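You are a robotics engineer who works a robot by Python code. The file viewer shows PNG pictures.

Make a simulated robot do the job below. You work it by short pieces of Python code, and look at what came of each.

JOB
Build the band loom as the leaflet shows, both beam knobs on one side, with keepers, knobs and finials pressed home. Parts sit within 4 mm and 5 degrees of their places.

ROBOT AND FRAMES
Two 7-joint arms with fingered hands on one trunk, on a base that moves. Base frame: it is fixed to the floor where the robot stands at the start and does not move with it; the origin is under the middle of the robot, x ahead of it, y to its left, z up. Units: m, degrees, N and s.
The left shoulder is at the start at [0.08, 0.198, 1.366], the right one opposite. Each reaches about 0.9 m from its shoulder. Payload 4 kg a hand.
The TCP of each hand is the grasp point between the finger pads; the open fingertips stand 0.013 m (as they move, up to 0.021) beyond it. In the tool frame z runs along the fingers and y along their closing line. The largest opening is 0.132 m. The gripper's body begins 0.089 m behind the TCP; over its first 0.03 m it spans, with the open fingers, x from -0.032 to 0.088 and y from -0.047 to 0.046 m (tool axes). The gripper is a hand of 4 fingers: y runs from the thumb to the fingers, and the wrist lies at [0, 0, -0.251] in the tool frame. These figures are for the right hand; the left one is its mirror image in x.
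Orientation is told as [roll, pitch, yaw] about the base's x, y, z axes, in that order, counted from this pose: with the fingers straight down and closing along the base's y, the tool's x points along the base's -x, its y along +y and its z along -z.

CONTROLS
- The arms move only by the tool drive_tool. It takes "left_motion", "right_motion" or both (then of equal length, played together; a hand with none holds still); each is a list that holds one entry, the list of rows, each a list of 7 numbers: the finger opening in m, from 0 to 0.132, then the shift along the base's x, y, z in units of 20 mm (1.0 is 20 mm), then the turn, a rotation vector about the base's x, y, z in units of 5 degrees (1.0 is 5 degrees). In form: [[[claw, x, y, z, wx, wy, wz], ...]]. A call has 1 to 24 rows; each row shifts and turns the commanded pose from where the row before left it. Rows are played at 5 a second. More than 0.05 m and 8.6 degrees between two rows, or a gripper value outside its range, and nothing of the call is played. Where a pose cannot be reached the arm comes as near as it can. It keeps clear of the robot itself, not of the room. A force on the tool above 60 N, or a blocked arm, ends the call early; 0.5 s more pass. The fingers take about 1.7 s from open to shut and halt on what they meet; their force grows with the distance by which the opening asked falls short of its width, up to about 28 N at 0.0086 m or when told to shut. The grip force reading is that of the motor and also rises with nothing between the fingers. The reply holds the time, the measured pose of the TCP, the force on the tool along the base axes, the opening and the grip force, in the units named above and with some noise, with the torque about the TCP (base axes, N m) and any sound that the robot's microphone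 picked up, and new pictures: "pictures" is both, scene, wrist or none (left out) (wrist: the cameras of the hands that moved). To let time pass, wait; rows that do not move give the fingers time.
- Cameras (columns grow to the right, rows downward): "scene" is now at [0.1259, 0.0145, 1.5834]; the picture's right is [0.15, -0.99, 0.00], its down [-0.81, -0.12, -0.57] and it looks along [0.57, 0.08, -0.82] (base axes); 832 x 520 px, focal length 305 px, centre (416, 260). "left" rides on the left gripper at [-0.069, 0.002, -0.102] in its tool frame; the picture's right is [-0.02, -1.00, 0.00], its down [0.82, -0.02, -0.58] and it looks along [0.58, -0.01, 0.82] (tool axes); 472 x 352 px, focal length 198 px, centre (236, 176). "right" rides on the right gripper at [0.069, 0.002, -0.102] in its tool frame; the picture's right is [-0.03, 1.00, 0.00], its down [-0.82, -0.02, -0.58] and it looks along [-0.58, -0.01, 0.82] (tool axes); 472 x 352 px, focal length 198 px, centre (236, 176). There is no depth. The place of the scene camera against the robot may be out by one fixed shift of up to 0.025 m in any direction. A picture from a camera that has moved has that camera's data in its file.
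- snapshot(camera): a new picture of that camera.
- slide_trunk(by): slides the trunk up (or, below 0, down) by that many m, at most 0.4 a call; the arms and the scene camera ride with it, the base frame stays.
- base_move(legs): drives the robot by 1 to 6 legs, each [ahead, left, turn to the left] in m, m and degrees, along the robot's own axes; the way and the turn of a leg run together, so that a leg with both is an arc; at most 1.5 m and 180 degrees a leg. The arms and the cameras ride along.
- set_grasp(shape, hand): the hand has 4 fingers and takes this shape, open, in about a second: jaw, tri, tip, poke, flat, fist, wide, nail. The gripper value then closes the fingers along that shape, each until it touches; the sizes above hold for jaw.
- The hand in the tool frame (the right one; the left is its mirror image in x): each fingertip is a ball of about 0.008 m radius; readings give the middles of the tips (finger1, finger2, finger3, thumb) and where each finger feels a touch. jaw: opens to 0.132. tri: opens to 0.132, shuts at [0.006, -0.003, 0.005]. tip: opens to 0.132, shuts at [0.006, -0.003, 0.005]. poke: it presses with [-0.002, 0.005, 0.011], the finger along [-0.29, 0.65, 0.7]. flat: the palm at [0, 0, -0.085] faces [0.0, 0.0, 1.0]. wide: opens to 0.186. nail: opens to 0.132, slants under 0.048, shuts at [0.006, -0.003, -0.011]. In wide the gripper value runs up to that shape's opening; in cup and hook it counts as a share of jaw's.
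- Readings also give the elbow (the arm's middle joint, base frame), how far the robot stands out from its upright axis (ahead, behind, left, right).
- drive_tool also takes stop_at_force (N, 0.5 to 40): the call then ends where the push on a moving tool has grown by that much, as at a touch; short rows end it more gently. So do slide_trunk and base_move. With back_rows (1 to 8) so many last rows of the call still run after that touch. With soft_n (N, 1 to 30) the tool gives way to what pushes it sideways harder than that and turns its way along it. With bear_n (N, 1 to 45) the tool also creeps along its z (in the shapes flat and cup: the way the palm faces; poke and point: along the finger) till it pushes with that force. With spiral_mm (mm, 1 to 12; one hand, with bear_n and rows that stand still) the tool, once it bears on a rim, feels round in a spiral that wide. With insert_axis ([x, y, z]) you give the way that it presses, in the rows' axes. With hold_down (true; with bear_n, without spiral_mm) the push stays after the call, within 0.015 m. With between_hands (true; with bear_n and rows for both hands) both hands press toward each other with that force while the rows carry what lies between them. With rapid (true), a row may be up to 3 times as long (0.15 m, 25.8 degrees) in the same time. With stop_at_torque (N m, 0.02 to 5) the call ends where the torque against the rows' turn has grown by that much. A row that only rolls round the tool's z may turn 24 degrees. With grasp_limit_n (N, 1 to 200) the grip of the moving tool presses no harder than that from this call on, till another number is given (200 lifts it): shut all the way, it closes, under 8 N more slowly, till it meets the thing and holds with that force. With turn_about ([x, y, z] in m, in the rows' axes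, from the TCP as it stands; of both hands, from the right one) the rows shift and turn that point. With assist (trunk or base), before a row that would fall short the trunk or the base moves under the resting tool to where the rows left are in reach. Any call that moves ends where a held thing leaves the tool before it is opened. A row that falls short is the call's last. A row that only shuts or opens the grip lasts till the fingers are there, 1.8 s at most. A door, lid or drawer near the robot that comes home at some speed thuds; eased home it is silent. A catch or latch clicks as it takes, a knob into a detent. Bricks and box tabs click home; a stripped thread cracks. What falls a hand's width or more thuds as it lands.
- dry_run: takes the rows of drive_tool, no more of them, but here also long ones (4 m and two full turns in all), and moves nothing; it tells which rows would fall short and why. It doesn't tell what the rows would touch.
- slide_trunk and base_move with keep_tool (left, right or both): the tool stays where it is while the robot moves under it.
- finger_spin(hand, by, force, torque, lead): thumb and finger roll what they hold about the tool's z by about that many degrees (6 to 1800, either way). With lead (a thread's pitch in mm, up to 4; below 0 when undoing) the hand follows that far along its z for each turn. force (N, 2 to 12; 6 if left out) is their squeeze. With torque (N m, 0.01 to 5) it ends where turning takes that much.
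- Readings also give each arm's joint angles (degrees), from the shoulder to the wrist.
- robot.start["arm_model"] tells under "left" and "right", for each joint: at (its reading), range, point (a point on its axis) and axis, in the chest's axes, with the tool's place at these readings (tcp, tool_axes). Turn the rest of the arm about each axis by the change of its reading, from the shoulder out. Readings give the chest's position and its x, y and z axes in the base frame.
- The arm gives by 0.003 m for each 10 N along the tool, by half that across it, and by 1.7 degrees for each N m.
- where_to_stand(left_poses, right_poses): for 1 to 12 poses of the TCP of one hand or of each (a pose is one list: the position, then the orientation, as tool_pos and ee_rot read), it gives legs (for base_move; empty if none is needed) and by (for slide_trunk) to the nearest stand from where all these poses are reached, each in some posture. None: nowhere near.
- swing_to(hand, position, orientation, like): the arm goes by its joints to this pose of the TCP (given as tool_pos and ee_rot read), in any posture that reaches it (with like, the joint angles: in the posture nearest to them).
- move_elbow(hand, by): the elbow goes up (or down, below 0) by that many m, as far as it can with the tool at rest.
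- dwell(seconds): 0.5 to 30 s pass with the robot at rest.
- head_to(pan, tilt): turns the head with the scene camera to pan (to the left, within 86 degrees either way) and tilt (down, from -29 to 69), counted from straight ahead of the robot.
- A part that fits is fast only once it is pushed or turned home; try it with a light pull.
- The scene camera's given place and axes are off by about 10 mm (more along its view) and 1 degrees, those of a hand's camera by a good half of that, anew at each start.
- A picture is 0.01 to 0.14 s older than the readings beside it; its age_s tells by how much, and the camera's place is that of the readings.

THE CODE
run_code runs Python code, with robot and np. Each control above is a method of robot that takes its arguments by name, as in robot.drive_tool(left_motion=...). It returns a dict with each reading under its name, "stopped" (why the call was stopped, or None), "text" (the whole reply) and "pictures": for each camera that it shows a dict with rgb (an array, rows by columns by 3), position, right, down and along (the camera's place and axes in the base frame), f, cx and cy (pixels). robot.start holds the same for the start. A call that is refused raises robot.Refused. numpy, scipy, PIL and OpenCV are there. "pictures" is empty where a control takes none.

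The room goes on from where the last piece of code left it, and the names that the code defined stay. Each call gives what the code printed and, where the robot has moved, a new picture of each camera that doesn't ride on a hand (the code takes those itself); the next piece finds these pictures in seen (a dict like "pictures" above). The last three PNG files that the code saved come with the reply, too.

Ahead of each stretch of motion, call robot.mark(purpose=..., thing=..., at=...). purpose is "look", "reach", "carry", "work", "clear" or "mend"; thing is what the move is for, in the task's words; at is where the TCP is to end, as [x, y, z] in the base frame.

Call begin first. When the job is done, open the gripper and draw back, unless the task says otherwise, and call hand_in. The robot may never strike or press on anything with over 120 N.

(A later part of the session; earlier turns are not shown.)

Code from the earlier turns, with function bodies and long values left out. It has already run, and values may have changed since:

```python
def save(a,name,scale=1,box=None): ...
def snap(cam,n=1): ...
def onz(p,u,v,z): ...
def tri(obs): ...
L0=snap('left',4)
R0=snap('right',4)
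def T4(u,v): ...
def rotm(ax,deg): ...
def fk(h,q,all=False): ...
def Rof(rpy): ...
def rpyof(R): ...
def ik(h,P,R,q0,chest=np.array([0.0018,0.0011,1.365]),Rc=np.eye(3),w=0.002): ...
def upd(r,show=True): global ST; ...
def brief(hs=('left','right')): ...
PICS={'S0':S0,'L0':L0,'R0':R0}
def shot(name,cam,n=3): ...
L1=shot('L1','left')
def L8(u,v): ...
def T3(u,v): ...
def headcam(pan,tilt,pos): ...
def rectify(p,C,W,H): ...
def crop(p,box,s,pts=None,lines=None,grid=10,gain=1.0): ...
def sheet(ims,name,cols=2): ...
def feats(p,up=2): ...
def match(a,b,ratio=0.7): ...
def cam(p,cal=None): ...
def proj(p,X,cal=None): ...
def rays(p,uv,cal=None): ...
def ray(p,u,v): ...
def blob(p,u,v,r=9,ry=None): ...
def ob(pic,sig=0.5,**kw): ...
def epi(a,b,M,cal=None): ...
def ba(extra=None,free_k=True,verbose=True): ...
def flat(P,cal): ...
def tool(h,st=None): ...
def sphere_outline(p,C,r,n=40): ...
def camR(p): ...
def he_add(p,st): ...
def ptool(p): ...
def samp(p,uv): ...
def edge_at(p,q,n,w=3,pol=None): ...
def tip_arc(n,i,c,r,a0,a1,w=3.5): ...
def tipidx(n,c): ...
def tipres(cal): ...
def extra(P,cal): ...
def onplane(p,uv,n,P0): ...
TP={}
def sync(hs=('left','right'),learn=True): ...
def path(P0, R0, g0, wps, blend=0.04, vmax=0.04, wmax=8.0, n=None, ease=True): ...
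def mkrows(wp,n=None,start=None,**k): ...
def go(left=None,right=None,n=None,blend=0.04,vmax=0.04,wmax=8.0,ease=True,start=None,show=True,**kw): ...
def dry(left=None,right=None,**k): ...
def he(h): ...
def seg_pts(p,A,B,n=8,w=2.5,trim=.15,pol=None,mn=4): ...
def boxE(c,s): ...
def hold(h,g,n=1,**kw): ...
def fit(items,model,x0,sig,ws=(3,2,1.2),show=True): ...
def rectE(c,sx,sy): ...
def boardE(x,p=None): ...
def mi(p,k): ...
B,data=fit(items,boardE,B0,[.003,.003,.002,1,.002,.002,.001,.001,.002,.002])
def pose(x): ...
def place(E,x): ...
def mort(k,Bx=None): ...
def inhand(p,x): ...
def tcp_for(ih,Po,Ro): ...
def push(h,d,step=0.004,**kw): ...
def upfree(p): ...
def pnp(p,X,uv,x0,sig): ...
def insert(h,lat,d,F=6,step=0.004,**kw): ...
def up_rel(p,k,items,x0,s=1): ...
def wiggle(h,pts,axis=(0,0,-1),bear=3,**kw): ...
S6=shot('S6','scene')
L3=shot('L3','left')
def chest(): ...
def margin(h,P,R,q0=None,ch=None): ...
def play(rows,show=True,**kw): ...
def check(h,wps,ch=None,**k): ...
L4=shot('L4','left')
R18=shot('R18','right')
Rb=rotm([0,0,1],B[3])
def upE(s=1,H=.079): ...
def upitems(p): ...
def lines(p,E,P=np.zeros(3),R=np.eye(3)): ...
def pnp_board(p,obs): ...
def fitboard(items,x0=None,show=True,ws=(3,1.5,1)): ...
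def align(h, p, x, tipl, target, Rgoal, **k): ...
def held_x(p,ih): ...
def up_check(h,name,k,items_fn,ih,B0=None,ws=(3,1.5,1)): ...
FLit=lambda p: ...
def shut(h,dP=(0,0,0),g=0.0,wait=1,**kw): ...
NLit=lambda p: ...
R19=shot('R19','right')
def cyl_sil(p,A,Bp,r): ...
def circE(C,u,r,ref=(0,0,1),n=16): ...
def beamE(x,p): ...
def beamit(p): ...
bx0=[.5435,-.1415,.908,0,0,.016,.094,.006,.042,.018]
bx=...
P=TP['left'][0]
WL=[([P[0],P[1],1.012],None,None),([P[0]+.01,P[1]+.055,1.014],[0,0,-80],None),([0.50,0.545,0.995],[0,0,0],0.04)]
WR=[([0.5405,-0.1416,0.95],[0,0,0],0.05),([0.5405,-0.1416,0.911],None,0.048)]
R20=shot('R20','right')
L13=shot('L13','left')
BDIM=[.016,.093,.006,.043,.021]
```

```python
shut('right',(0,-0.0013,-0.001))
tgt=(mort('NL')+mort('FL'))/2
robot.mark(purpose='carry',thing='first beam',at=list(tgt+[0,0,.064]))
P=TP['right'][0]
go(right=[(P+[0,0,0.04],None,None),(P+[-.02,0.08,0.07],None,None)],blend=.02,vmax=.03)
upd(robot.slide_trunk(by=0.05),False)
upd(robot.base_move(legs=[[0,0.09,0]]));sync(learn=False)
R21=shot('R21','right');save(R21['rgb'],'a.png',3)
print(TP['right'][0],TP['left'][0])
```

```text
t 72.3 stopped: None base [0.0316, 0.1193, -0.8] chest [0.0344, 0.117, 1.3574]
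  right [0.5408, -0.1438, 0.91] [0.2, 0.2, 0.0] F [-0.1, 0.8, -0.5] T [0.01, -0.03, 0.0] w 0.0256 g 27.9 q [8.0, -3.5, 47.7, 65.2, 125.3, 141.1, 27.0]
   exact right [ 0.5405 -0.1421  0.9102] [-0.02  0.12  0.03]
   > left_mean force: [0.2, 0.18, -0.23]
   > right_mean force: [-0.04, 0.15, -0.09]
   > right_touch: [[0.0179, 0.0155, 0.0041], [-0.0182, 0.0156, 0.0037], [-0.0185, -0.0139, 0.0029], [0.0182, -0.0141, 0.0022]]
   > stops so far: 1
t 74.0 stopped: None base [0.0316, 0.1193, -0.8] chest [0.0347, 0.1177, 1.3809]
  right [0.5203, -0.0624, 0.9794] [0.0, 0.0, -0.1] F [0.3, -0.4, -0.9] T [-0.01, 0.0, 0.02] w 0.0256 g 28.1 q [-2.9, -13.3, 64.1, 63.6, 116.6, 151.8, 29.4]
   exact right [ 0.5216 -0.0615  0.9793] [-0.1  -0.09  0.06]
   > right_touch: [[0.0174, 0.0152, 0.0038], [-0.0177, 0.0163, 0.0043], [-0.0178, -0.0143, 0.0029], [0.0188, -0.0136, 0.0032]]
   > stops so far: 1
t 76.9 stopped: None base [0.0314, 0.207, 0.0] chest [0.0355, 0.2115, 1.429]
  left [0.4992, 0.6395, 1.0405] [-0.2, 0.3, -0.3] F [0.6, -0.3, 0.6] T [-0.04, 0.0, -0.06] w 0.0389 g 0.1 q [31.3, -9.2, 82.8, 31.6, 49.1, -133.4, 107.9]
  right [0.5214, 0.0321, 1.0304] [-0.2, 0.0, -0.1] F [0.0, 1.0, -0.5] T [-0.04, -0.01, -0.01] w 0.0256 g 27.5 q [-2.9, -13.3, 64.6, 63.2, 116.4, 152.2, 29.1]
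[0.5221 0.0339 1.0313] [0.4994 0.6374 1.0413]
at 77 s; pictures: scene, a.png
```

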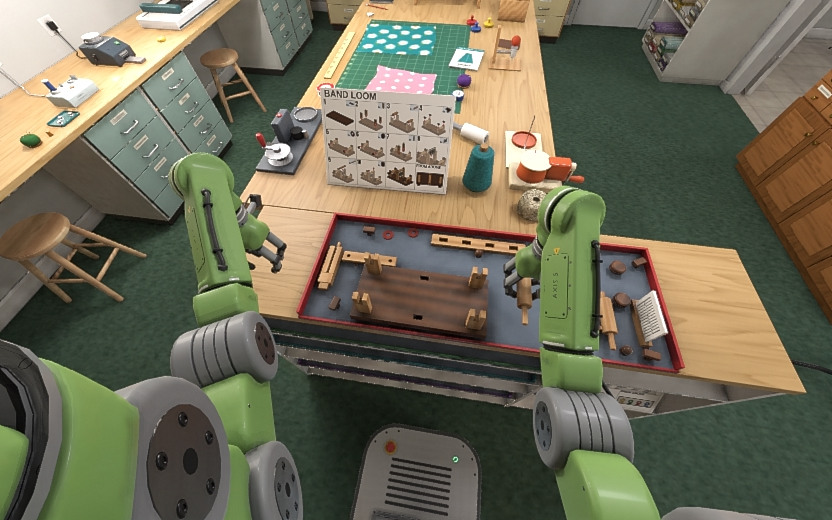

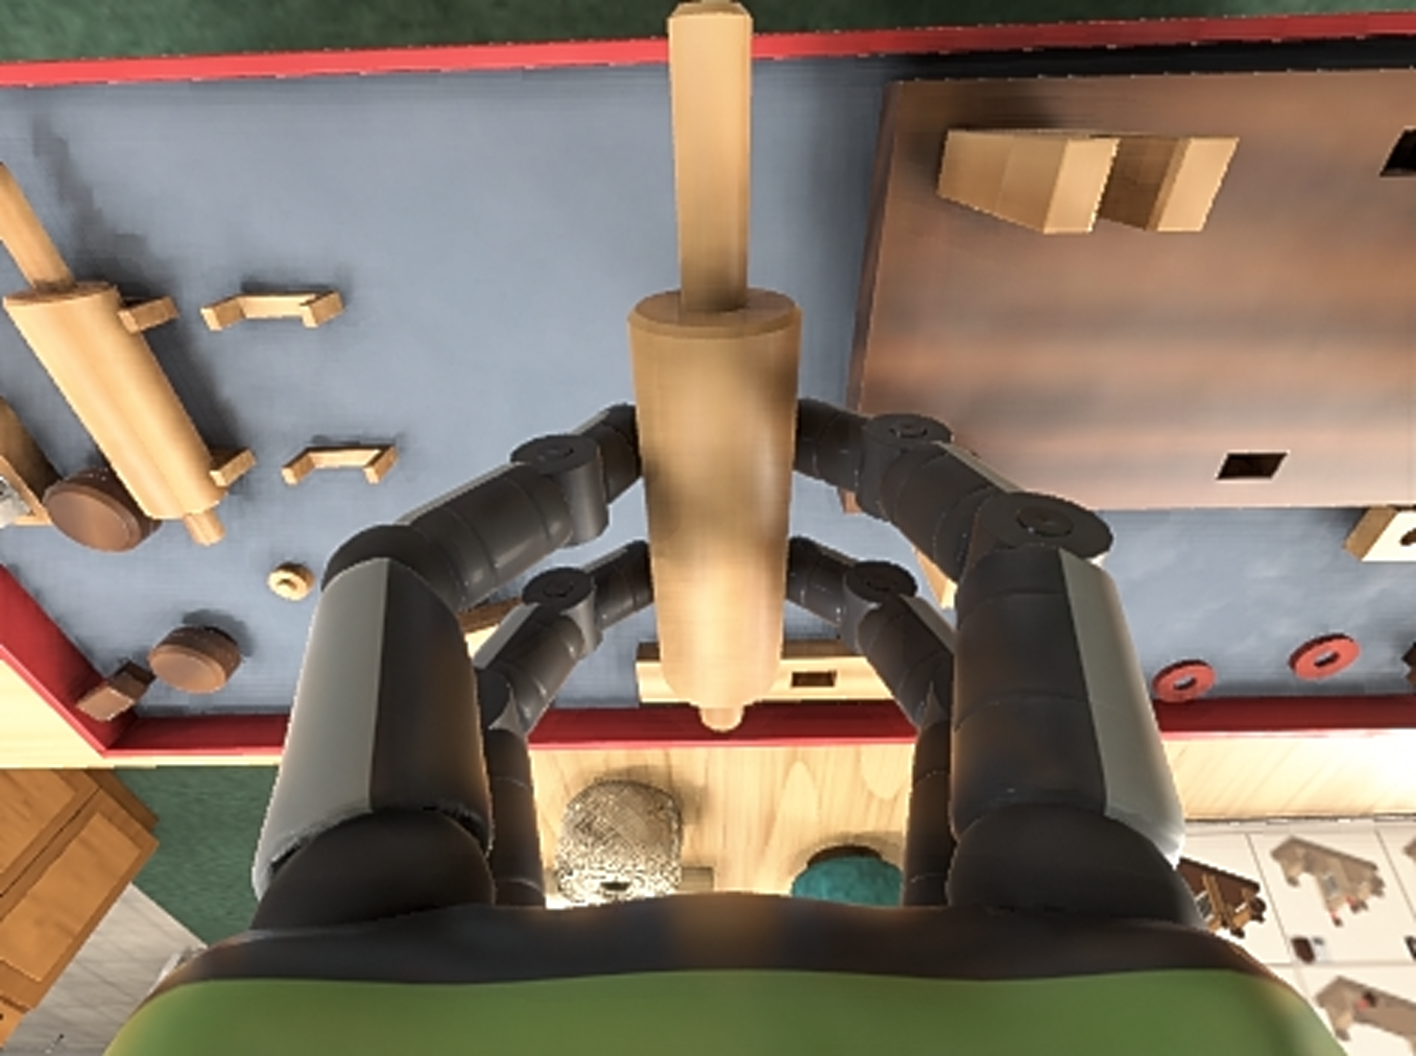

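```python
P,R=ptool(R21)
def beamit2(p): return [(p,0,.02,.16),(p,1,.02,.16),(p,0,.35,.5),(p,1,.35,.5),(p,0,.8,.97),(p,1,.8,.97),(p,2,.1,.8),(p,3,.1,.8),(p,14),(p,13),(p,15),(p,22),(p,23),(p,37),(p,54)]
bx,d=fit(beamit2(R21),lambda x,p:beamE(list(x)+BDIM,p),list(P+[.001,0,-.0035])+[0,0],[.002,.002,.001,1,.5])
IH=inhand(R21,[bx[0],bx[1],bx[2],0,bx[4],bx[3]]);print(IH[0])
Pt,Rt=tcp_for(IH,tgt+[0,0,.059],Rb);print(Pt,rpyof(Rt))
W=[(Pt+[0,-.02,.053],Rt,None),(Pt+[0,0,.036],None,None)]
dry(right=W)
crop(R21,(190,0,290,250),5,lines=lines(R21,beamE(list(bx)+BDIM,R21))).save('a.png')
```

```text
fit [ 0.5221  0.0347  1.0304 -0.2403 -0.5655] 
 sd [0.0001 0.0001 0.0002 0.0641 0.3447] 
 res [(0, -0.14), (1, 0.12), (0, 0.02), (1, -0.06), (0, 0.32), (1, -0.11), (2, 0.25), (3, -0.19), (14, 0.16), (13, -0.11), (15, -0.35), (22, 0.39), (23, 0.01), (37, -0.11), (54, -1.29)]
[0.0001 0.0009 0.0009]
[0.5224 0.4071 0.9734] [-0.1529  0.5496 -0.3149]
11 rows; every row is in reach
right fingertips at the last pose, as now bent (base frame): [[0.503, 0.422, 1.004], [0.539, 0.421, 1.003], [0.539, 0.382, 1.004], [0.503, 0.382, 1.005]]
at 77 s; pictures: scene, a.png
```

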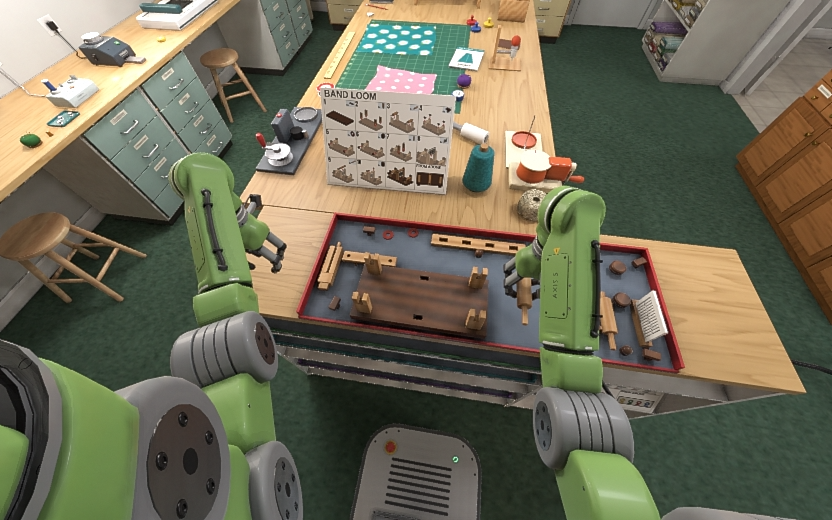

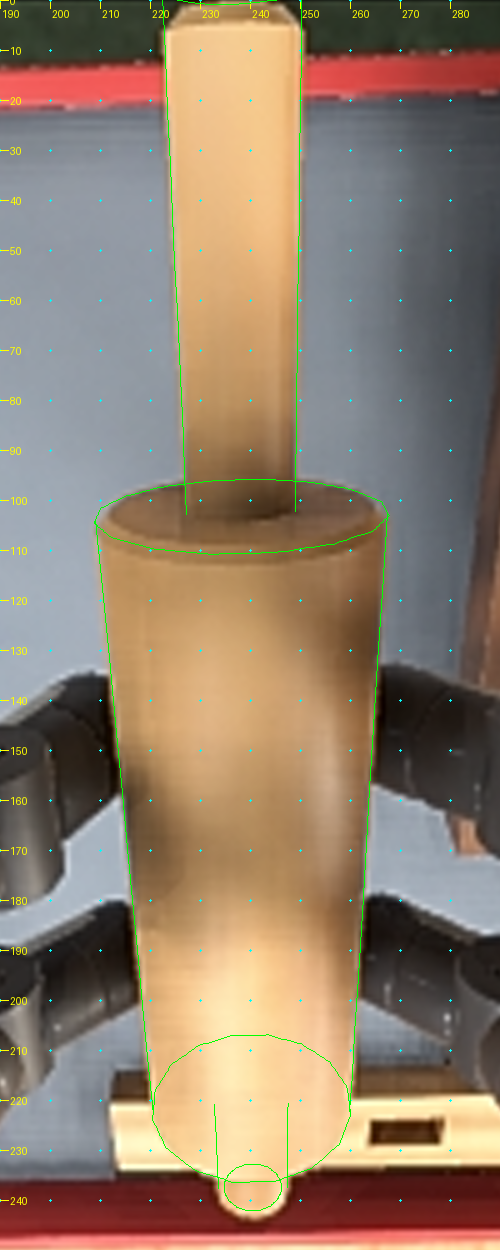

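```python
W=[(Pt+[0,-.03,.054],Rt,None),(Pt+[0,0,.039],None,None)]
go(right=W,blend=.02)
R22=shot('R22','right')
def upAt(k,Bx=None):
    Bx=B if Bx is None else Bx
    return np.r_[mort(k,Bx)+[0,0,.079],0,0,Bx[3]]
def topE(): return rectE([0,0,0],.018,.036)
def beam_x(p,ih):
    x=held_x(p,ih);return [x[0],x[1],x[2],x[5],x[4]]
crop(R22,(130,0,350,260),5,lines=lines(R22,place(topE(),upAt('NL')))+lines(R22,place(topE(),upAt('FL')))+lines(R22,boardE(B))).save('a.png')
```

```text
t 79.6 stopped: None base [0.0314, 0.2066, 0.0] chest [0.0364, 0.2092, 1.4328]
  right [0.5209, 0.4016, 1.0121] [-0.1, 0.6, -0.1] F [-0.4, -0.1, -0.3] T [0.03, 0.03, -0.01] w 0.0257 g 28.4 q [-44.1, 37.0, 18.8, 46.6, 133.9, 129.1, 87.6]
   exact right [0.5207 0.4025 1.0117] [-0.13  0.59 -0.08]
   > right_touch: [[0.0178, 0.0155, 0.004], [-0.0183, 0.016, 0.0036], [-0.0184, -0.0134, 0.0033], [0.0182, -0.014, 0.0027]]
   > stops so far: 1
at 80 s; pictures: scene, a.png
```

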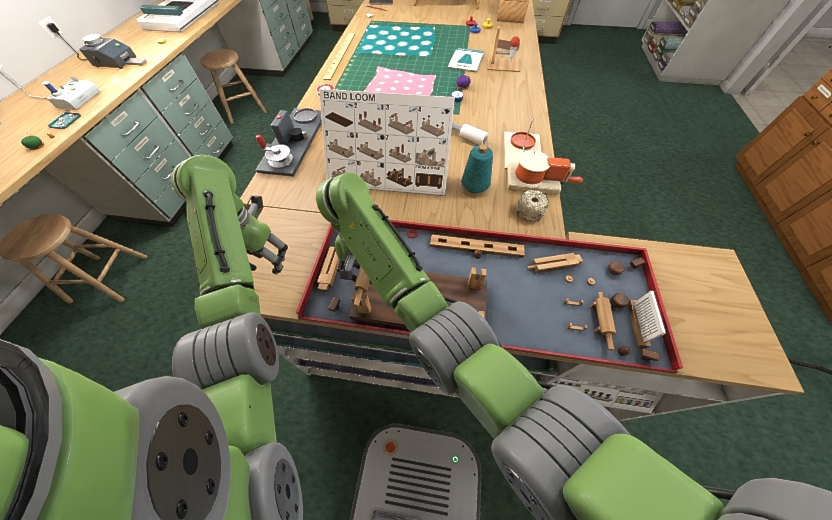

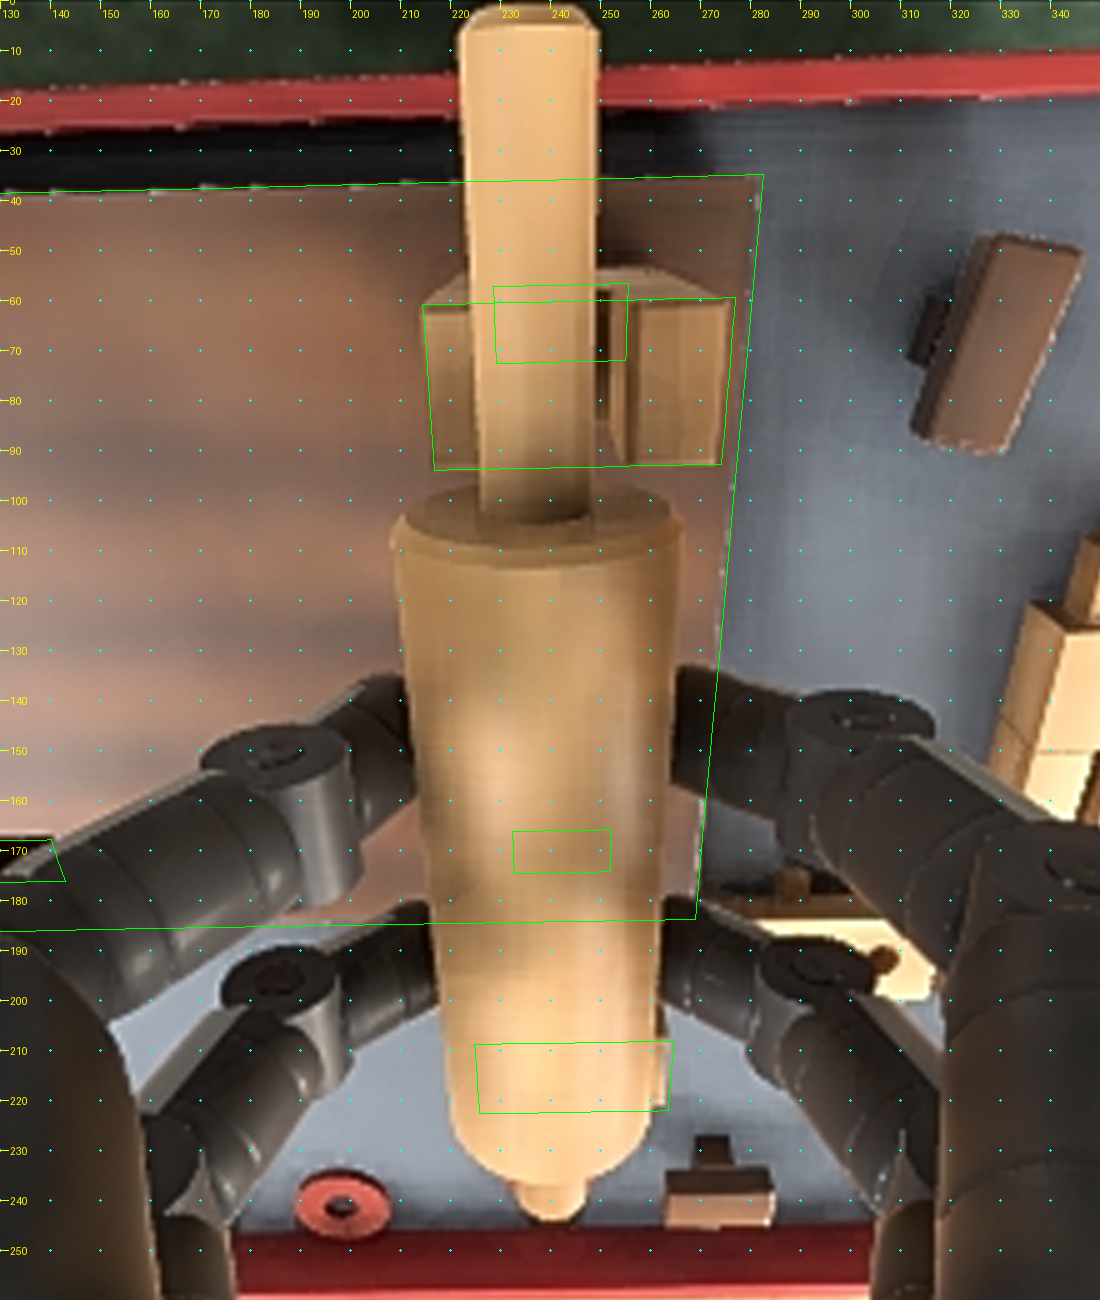

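```python
bx,d=fit(beamit2(R22)[:-1],lambda x,p:beamE(list(x)+BDIM,p),beam_x(R22,IH),[.002,.002,.0005,1,.3])
ux,d=fit([(R22,0),(R22,2),(R22,1,.02,.14),(R22,1,.72,.97),(R22,3,.03,.28),(R22,3,.86,.98)],lambda x,p:place(topE(),np.r_[x,0,0,B[3]]),upAt('NL')[:3],[.002,.002,.0005])
off=ux-upAt('NL')[:3];print(off)
goal=tgt+off*[1,1,0];dv=goal-bx[:3];print('dv',dv)
go(right=[(TP['right'][0]+[dv[0],dv[1],-.004],rotm([0,0,1],B[3]-bx[3])@TP['right'][1],None)],n=2)
R23=shot('R23','right');crop(R23,(180,0,300,260),5).save('a.png')
```

```text
fit [ 0.5206  0.4029  1.0113 -0.2146  0.0525] 
 sd [0.0001 0.0001 0.0002 0.0713 0.2397] 
 res [(0, 0.2), (1, 0.43), (0, 0.01), (1, 0.29), (0, 0.02), (1, -0.48), (2, 0.04), (3, -0.44), (14, 0.17), (13, -0.2), (15, -0.02), (22, 0.05), (23, -0.06), (37, -0.09)]
fit [0.4653 0.4082 0.9892] 
 sd [0.0001 0.0001 0.0006] 
 res [(0, 0.14), (2, 0.08), (1, -0.3), (1, -0.3), (3, -0.24), (3, -0.42)]
[ 0.001  -0.0003 -0.0033]
dv [ 0.0027  0.0048 -0.0978]
t 81.1 stopped: None base [0.0314, 0.2065, 0.0] chest [0.0364, 0.2091, 1.4328]
  right [0.5231, 0.4059, 1.0059] [-0.1, 0.7, -0.6] F [0.6, -0.5, -0.7] T [-0.02, 0.02, 0.0] w 0.0257 g 27.7 q [-44.1, 39.4, 16.3, 45.0, 135.7, 126.2, 89.8]
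   exact right [0.5253 0.4058 1.0063] [-0.12  0.71 -0.51]
   > right_touch: [[0.0176, 0.0158, 0.0035], [-0.0179, 0.0157, 0.0039], [-0.0179, -0.014, 0.0027], [0.0183, -0.0135, 0.0024]]
   > stops so far: 1
at 81 s; pictures: scene, a.png
```

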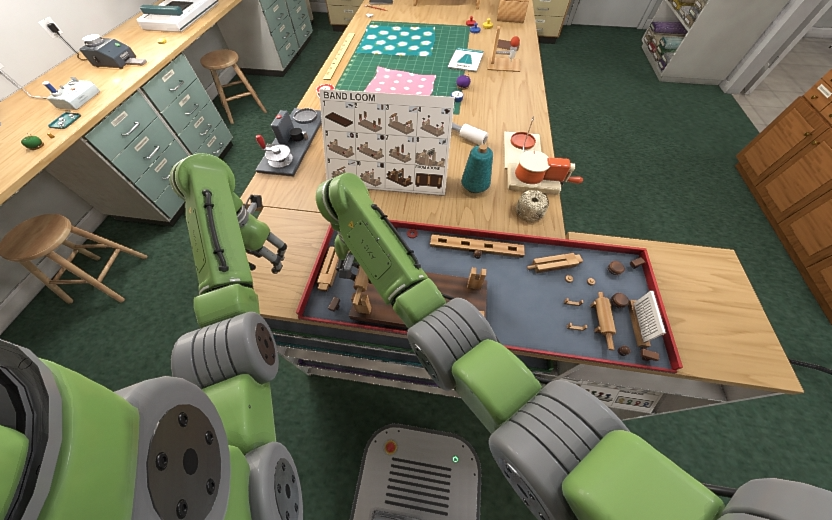

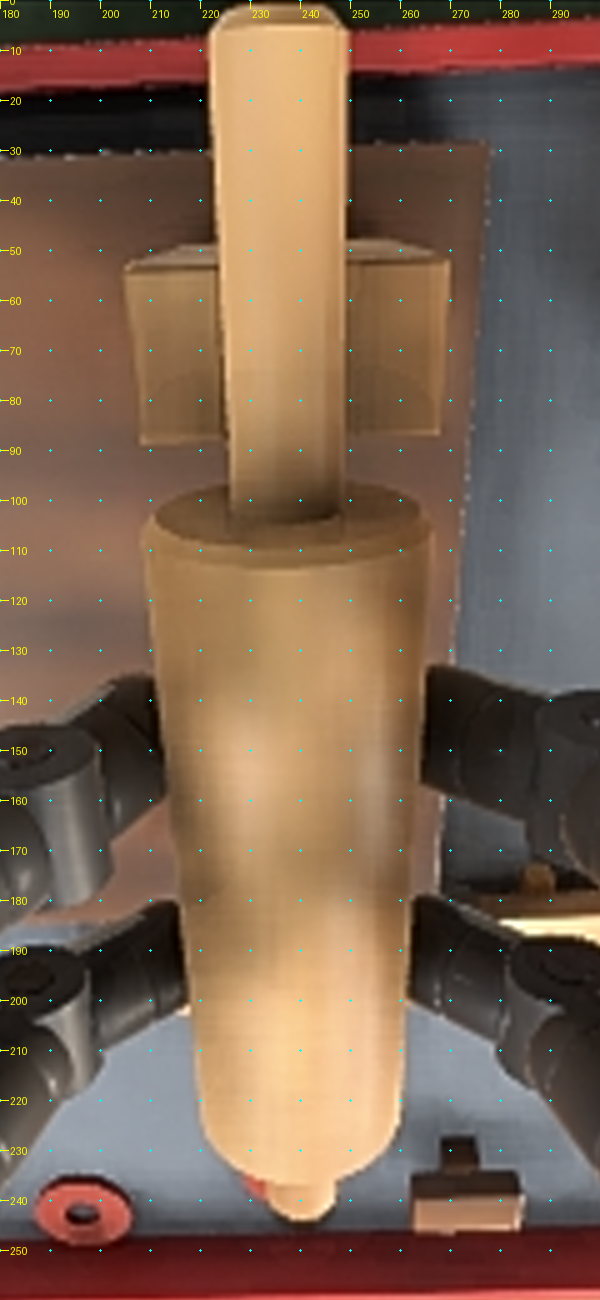

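```python
def beam_rel(p,k,guess):
    bx,d=fit(beamit2(p)[:-1],lambda x,p:beamE(list(x)+BDIM,p),beam_x(p,IH),[.002,.002,.0005,1,.3],show=False)
    c=[onz(p,*q,.9925) for q in guess];c=np.mean(c,0)
    ux,d=fit([(p,0),(p,2),(p,1,.02,.22),(p,1,.78,.97),(p,3,.03,.22),(p,3,.78,.98)],lambda x,p:place(topE(),np.r_[x,0,0,B[3]]),c,[.002,.002,.002],ws=(1.5,1))
    print('beam',bx,'upright',ux,'near gap',bx[0]-BDIM[1]/2-ux[0]-.009,'dy',ux[1]-.0005-bx[1],'axis above top',bx[2]-ux[2]);return bx,ux
bx,ux=beam_rel(R23,'NL',[(205,53.5),(270,52.3),(208,88.7),(268,86.7)])
```

```text
fit [0.4648 0.4076 0.9908] 
 sd [0.0001 0.0001 0.0005] 
 res [(0, -0.25), (2, -0.13), (1, 0.46), (1, 0.22), (3, 0.01), (3, 0.2)]
beam [ 0.5251  0.4062  1.0059 -0.6282  0.081 ] upright [0.4648 0.4076 0.9908] near gap 0.0048432747349499514 dy 0.0009243347472595032 axis above top 0.015052498410770276
at 81 s; pictures: none, as the robot has not moved
```

```python
r=insert('right',[-.0026,.0007,0],[0,0,-.039],F=5)
R24=shot('R24','right');crop(R24,(150,0,330,260),5).save('a.png')
```

```text
t 83.8 stopped: None base [0.0314, 0.2065, 0.0] chest [0.0362, 0.2091, 1.4329]
  right [0.521, 0.4076, 0.9686] [-0.1, 0.7, -0.6] F [0.1, -0.4, -0.6] T [-0.02, -0.04, 0.03] w 0.0257 g 27.8 q [-44.4, 41.0, 10.7, 43.4, 140.9, 117.4, 95.3]
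   exact right [0.5229 0.4091 0.969 ] [-0.16  0.65 -0.6 ]
   > right_touch: [[0.0171, 0.0161, 0.0042], [-0.0182, 0.0154, 0.0047], [-0.0183, -0.0139, 0.0033], [0.018, -0.0137, 0.0032]]
   > stops so far: 1
   went [-0.0024  0.0033 -0.0372]
at 84 s; pictures: scene, a.png
```

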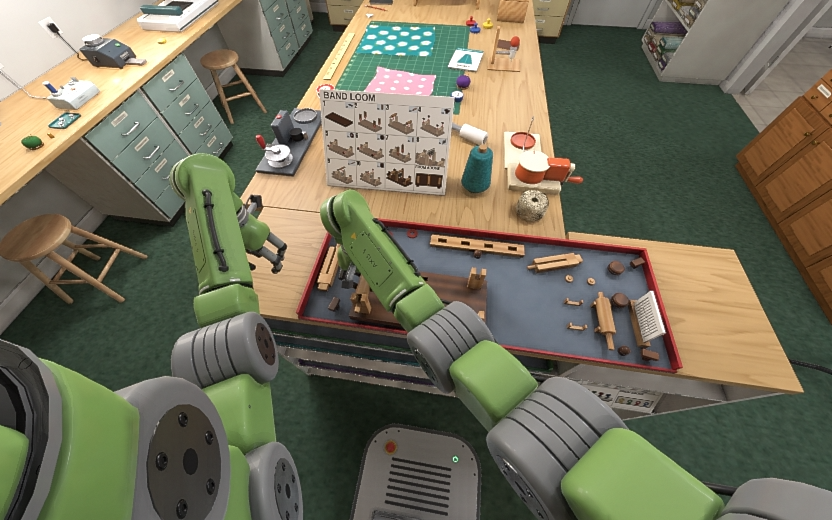

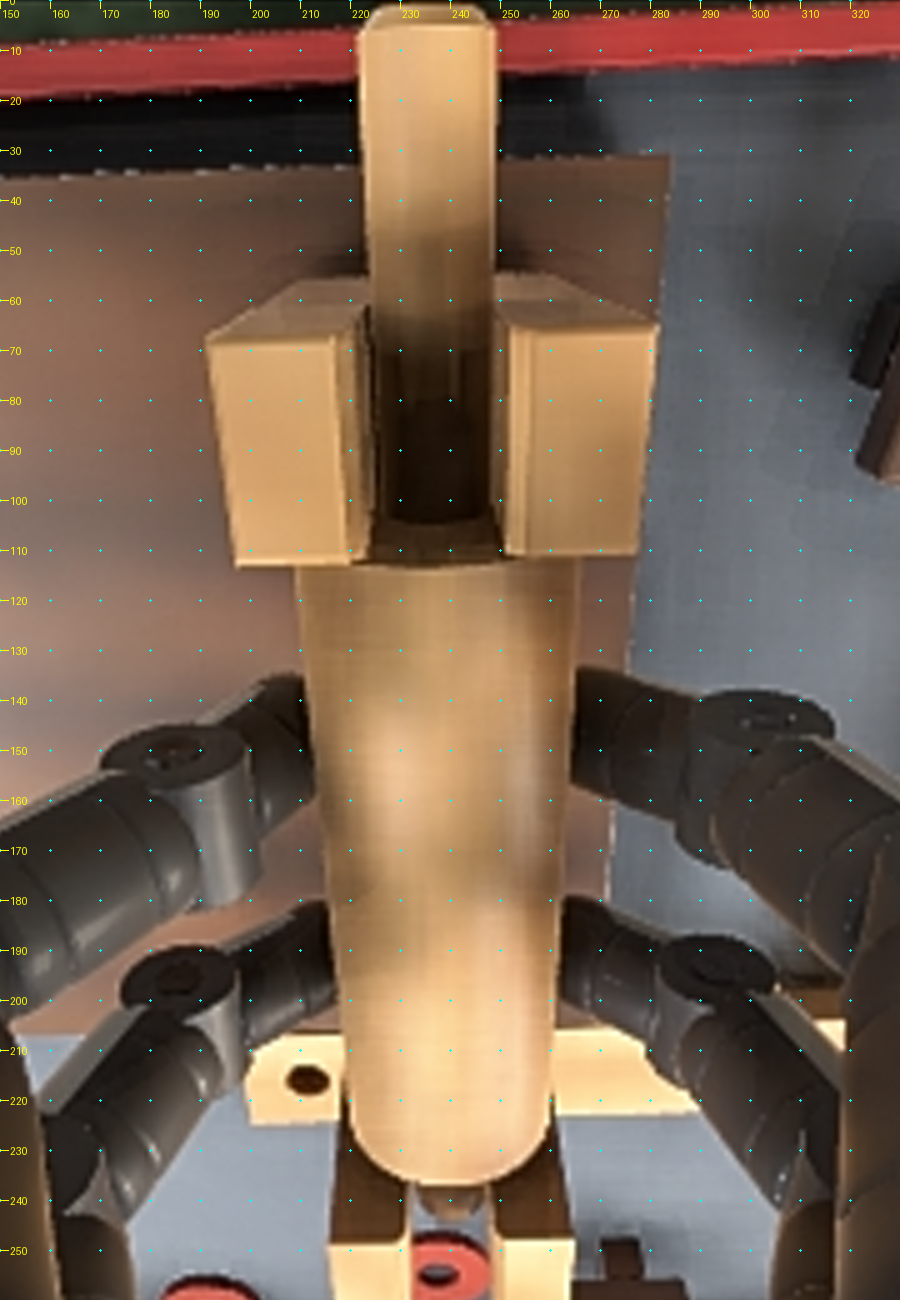

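```python
r=insert('right',[0,0,0],[0,0,-.014],F=4,step=.003)
R25=shot('R25','right')
bx,ux=beam_rel(R25,'NL',[(191,69),(282,66.5),(197,114.5),(278,112)]) if TP['right'][0][2]>0.9655 else (None,None)
crop(R25,(150,0,330,280),5).save('a.png')
```

```text
t 84.8 stopped: stopped in row 2 (right hand): the force on the tool changed by as much as was asked; the commanded pose now lies on the row's line, as far along as the tool got base [0.0314, 0.2065, 0.0] chest [0.0363, 0.2094, 1.4334]
  right [0.5213, 0.4074, 0.9686] [-0.2, 0.8, -0.6] F [0.1, -0.6, -2.2] T [0.0, -0.03, 0.03] w 0.026 g 27.8 q [-44.4, 40.8, 10.9, 43.5, 140.7, 117.7, 95.1]
   exact right [0.5232 0.4088 0.969 ] [-0.2   0.69 -0.58]
   > right_touch: [[0.018, 0.0152, 0.0033], [-0.0177, 0.0152, 0.0028], [-0.0182, -0.0157, 0.0034], [0.0186, -0.0148, 0.0025]]
   > stops so far: 1
   went [ 0.0003 -0.0003 -0.    ]
fit [0.4661 0.4096 0.993 ] 
 sd [0.0001 0.0001 0.0004] 
 res [(0, 0.01), (2, 0.01), (3, -0.04), (3, -0.03)]
beam [ 0.5221  0.4089  0.9697 -0.6223  0.1617] upright [0.4661 0.4096 0.993 ] near gap 0.0005212542950651187 dy 0.00012124938876562075 axis above top -0.02333279510761055
at 85 s; pictures: scene, a.png
```

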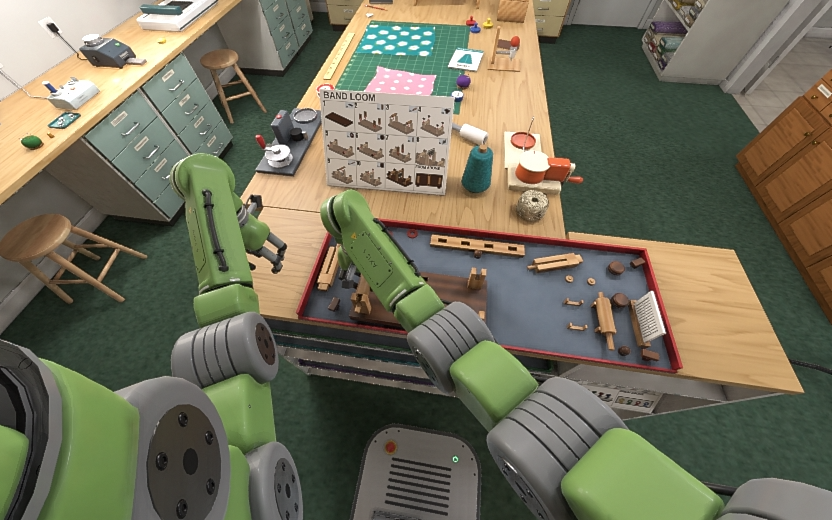

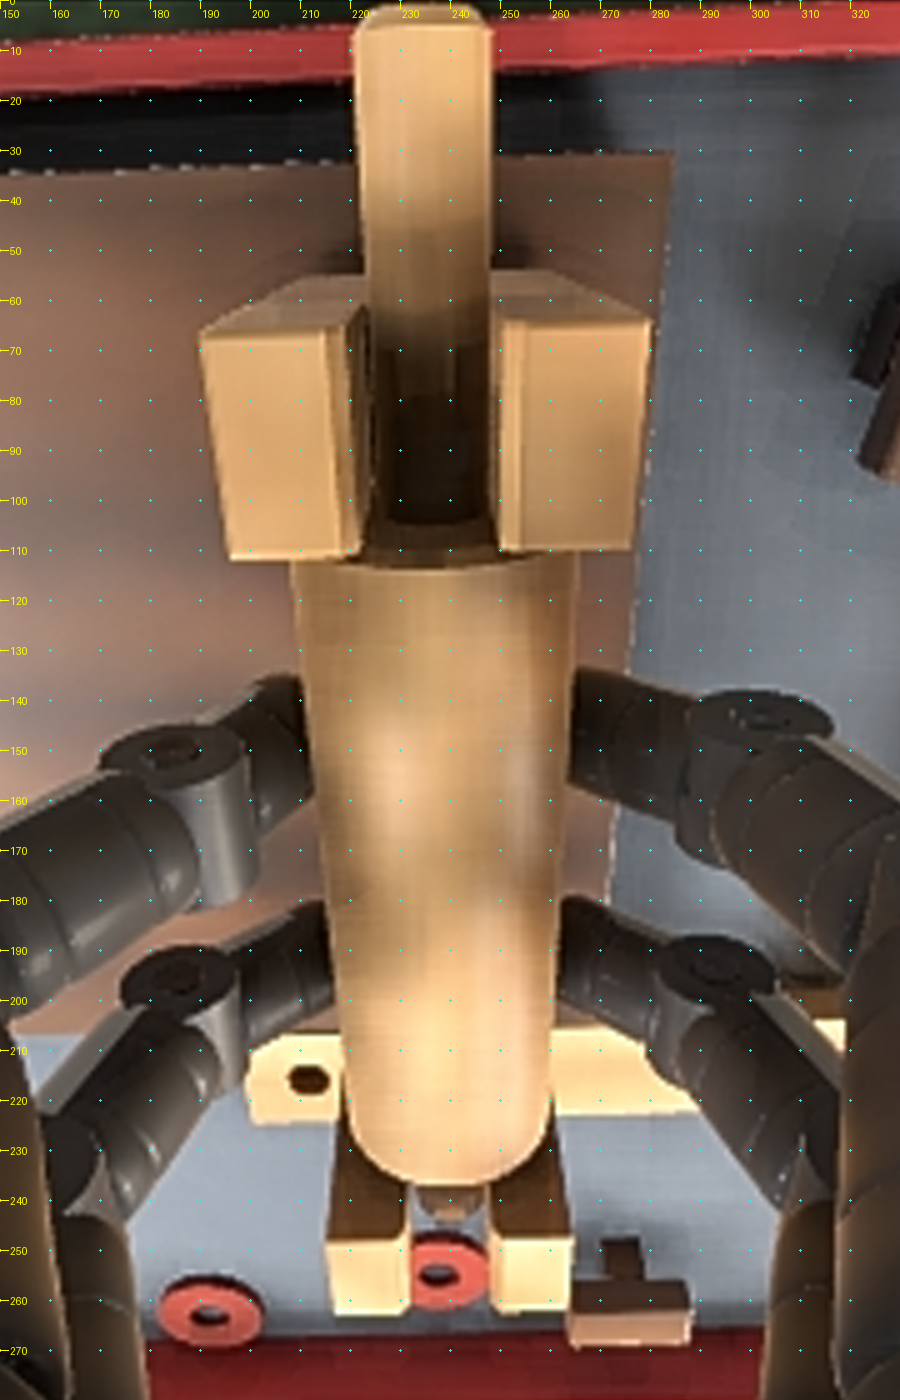

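```python
print('knob2',tri([(S6,599,306.7),(R21,30.7,172.5)]),'knob1',tri([(S6,596.8,270.5),(R21,63.5,222)]),'heddle top',tri([(S6,632,299),(R18,49,238)]))
robot.mark(purpose='clear',thing='first beam',at=[0.522,0.408,1.03])
hold('right',0.046,show=False)
robot.mark(purpose='reach',thing='second beam',at=[0.541,-0.2116,0.910])
P=TP['right'][0]
W=[([P[0],P[1],1.028],None,0.048),([0.53,0.05,1.03],[0,0,0],None),([0.541,-0.2116,0.99],None,None),([0.541,-0.2116,0.911],None,None)]
dry(right=W,blend=.03,vmax=.045)
```

```text
knob2 (array([ 0.5945, -0.2594,  0.9101]), [0.0012, 0.0012]) knob1 (array([ 0.7048, -0.2761,  0.902 ]), [0.0019, 0.0019]) heddle top (array([ 0.5961, -0.3046,  0.9668]), [0.0001, 0.0001])
19 rows; every row is in reach
right fingertips at the last pose, as now bent (base frame): [[0.522, -0.181, 0.906], [0.558, -0.181, 0.906], [0.558, -0.243, 0.906], [0.522, -0.243, 0.906]]
at 86 s; pictures: scene
```

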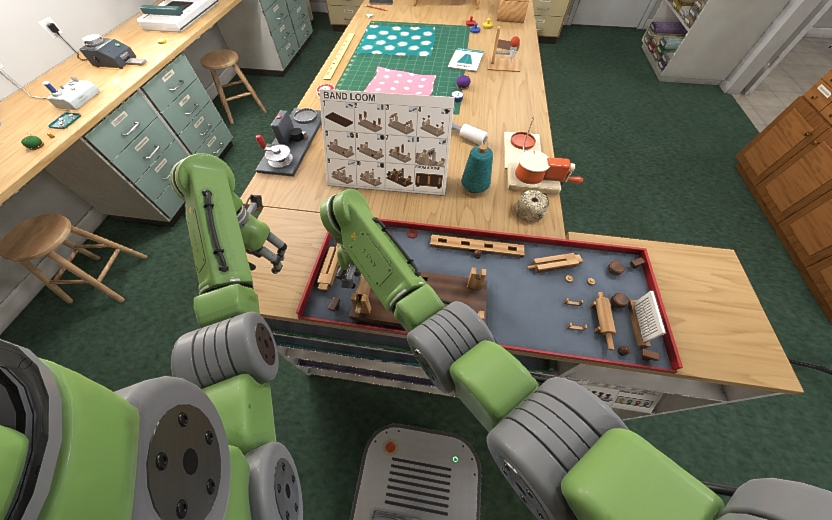

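```python
W=[([P[0],P[1],1.028],None,0.048),([0.53,0.05,1.03],[0,0,0],None),([0.540,-0.2116,1.0],None,None),([0.540,-0.2116,0.96],None,0.046)]
go(right=W,blend=.03,vmax=.045)
R26=shot('R26','right')
bx,d=fit(beamit(R26)[:7],lambda x,p:beamE(list(x)+BDIM,p),[.5418,-.2116,.907,0,0],[.002,.002,.0005,1,.1])
crop(R26,(0,0,360,280),4,lines=lines(R26,beamE(list(bx)+BDIM,R26))).save('a.png')
```

```text
t 90.6 stopped: None base [0.0314, 0.2065, 0.0] chest [0.0354, 0.205, 1.4331]
  right [0.5394, -0.2116, 0.9607] [0.1, -0.3, 0.1] F [0.6, 0.2, -0.2] T [-0.02, -0.02, 0.01] w 0.0455 g 0.0 q [27.1, 7.7, 41.1, 53.4, 134.8, 127.7, 17.0]
   exact right [ 0.5399 -0.2105  0.9596] [ 0.19 -0.14  0.1 ]
   > stops so far: 1
fit [ 0.5416 -0.2113  0.9075  0.094   0.0048] 
 sd [0.0002 0.0001 0.0008 0.1192 0.1001] 
 res [(0, 0.17), (1, -0.18), (2, 0.04), (3, -0.09), (6, -0.08), (7, -0.08), (21, 0.05)]
at 91 s; pictures: scene, a.png
```

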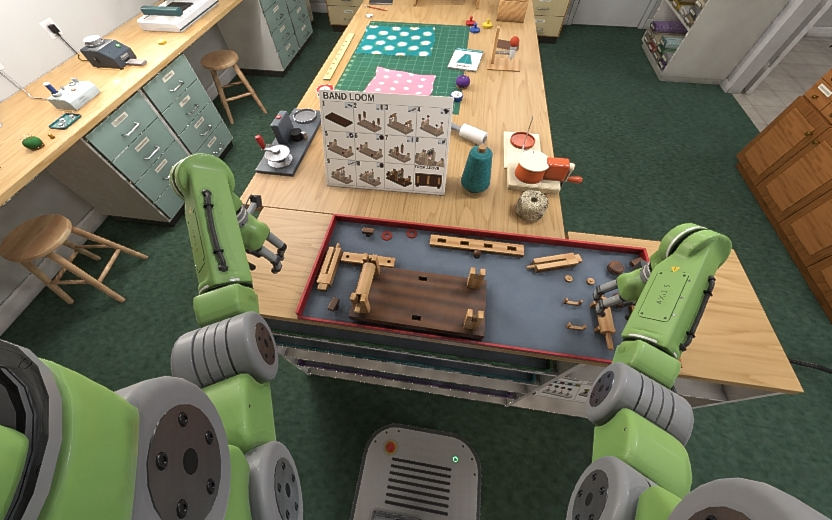

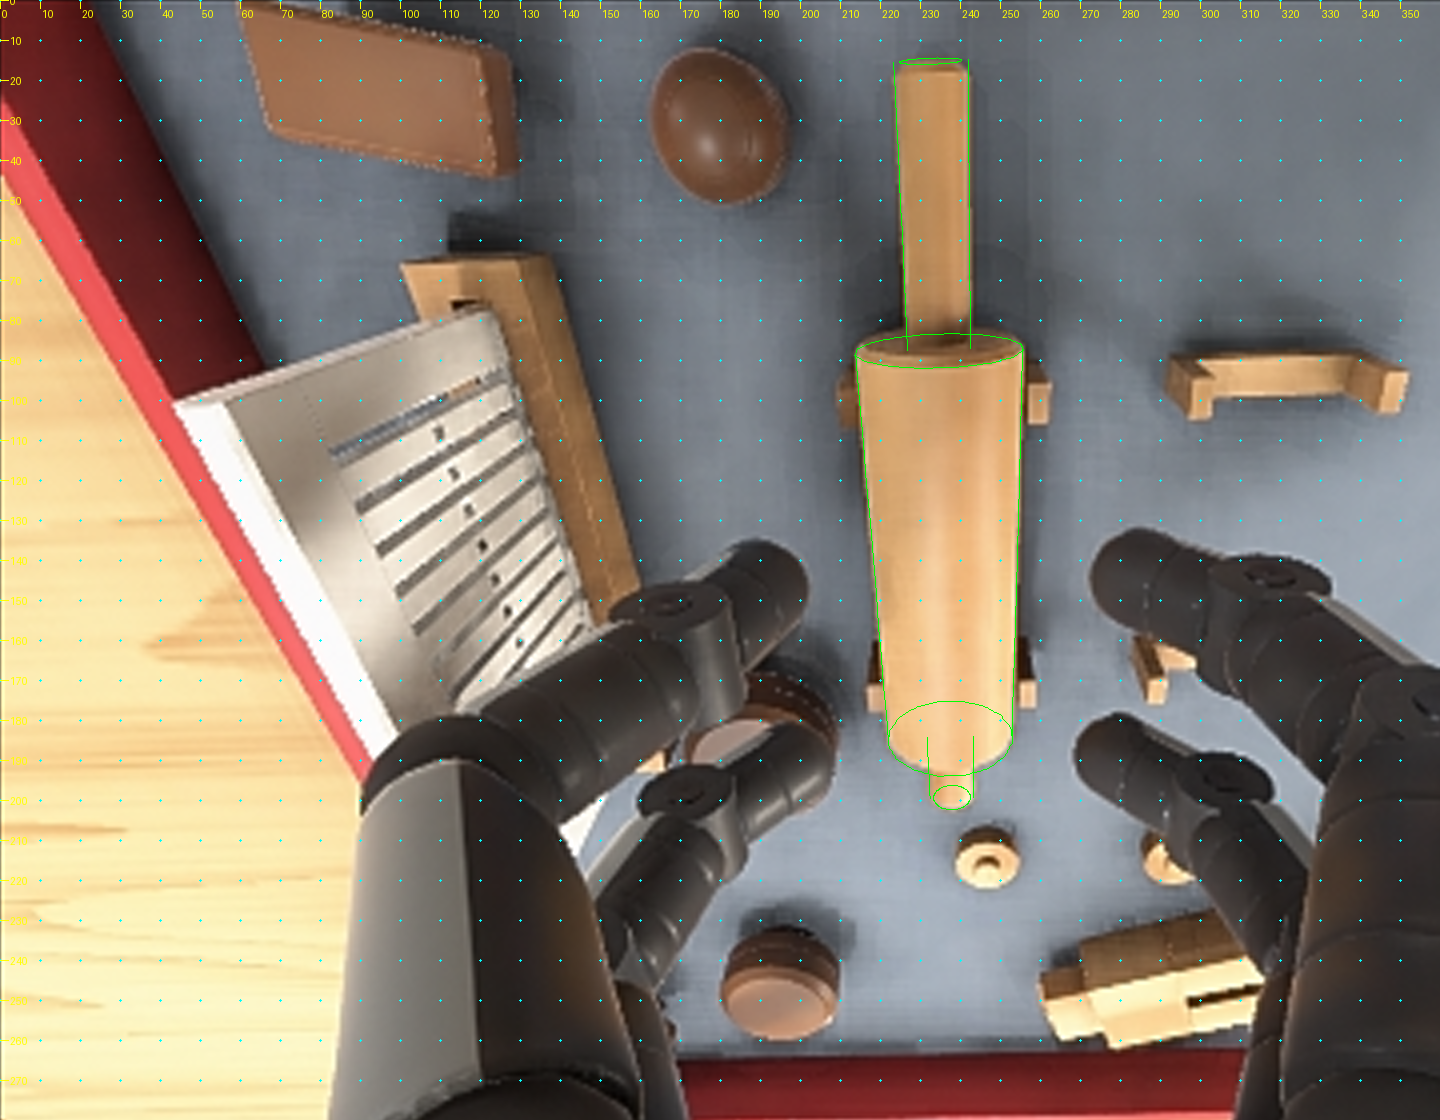

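```python
go(right=[([bx[0]-.001,bx[1],0.9105],[0,0,0],0.044)],vmax=.025,show=False)
shut('right')
sheet([crop(R22,(300,35,360,100),10),crop(L0,(5,0,85,75),9),crop(R25,(255,235,300,280),14),crop(PICS['L7'],(65,120,125,180),11)],'a.png')
sheet([crop(L1,(180,120,225,175),12),crop(L3,(55,22,115,82),11),crop(L4,(215,210,255,250),15),crop(R21,(15,210,60,250),15)],'b.png')
```

```text
t 93.5 stopped: None base [0.0314, 0.2065, 0.0] chest [0.0354, 0.205, 1.4331]
  right [0.5381, -0.2129, 0.9109] [0.1, -0.3, 0.1] F [-0.7, 0.1, -0.1] T [0.01, 0.02, 0.0] w 0.0267 g 27.9 q [27.2, 10.5, 32.8, 52.1, 141.0, 117.1, 23.2]
   exact right [ 0.5399 -0.2109  0.9103] [ 0.25 -0.19  0.17]
   > left_mean force: [-0.04, -0.18, -0.14]
   > right_mean force: [0.03, -0.08, -0.05]
   > right_touch: [[0.0181, 0.0155, 0.0045], [-0.018, 0.0151, 0.0035], [-0.0179, -0.0144, 0.0032], [0.018, -0.0149, 0.0031]]
   > stops so far: 1
at 94 s; pictures: scene, a.png, b.png
```

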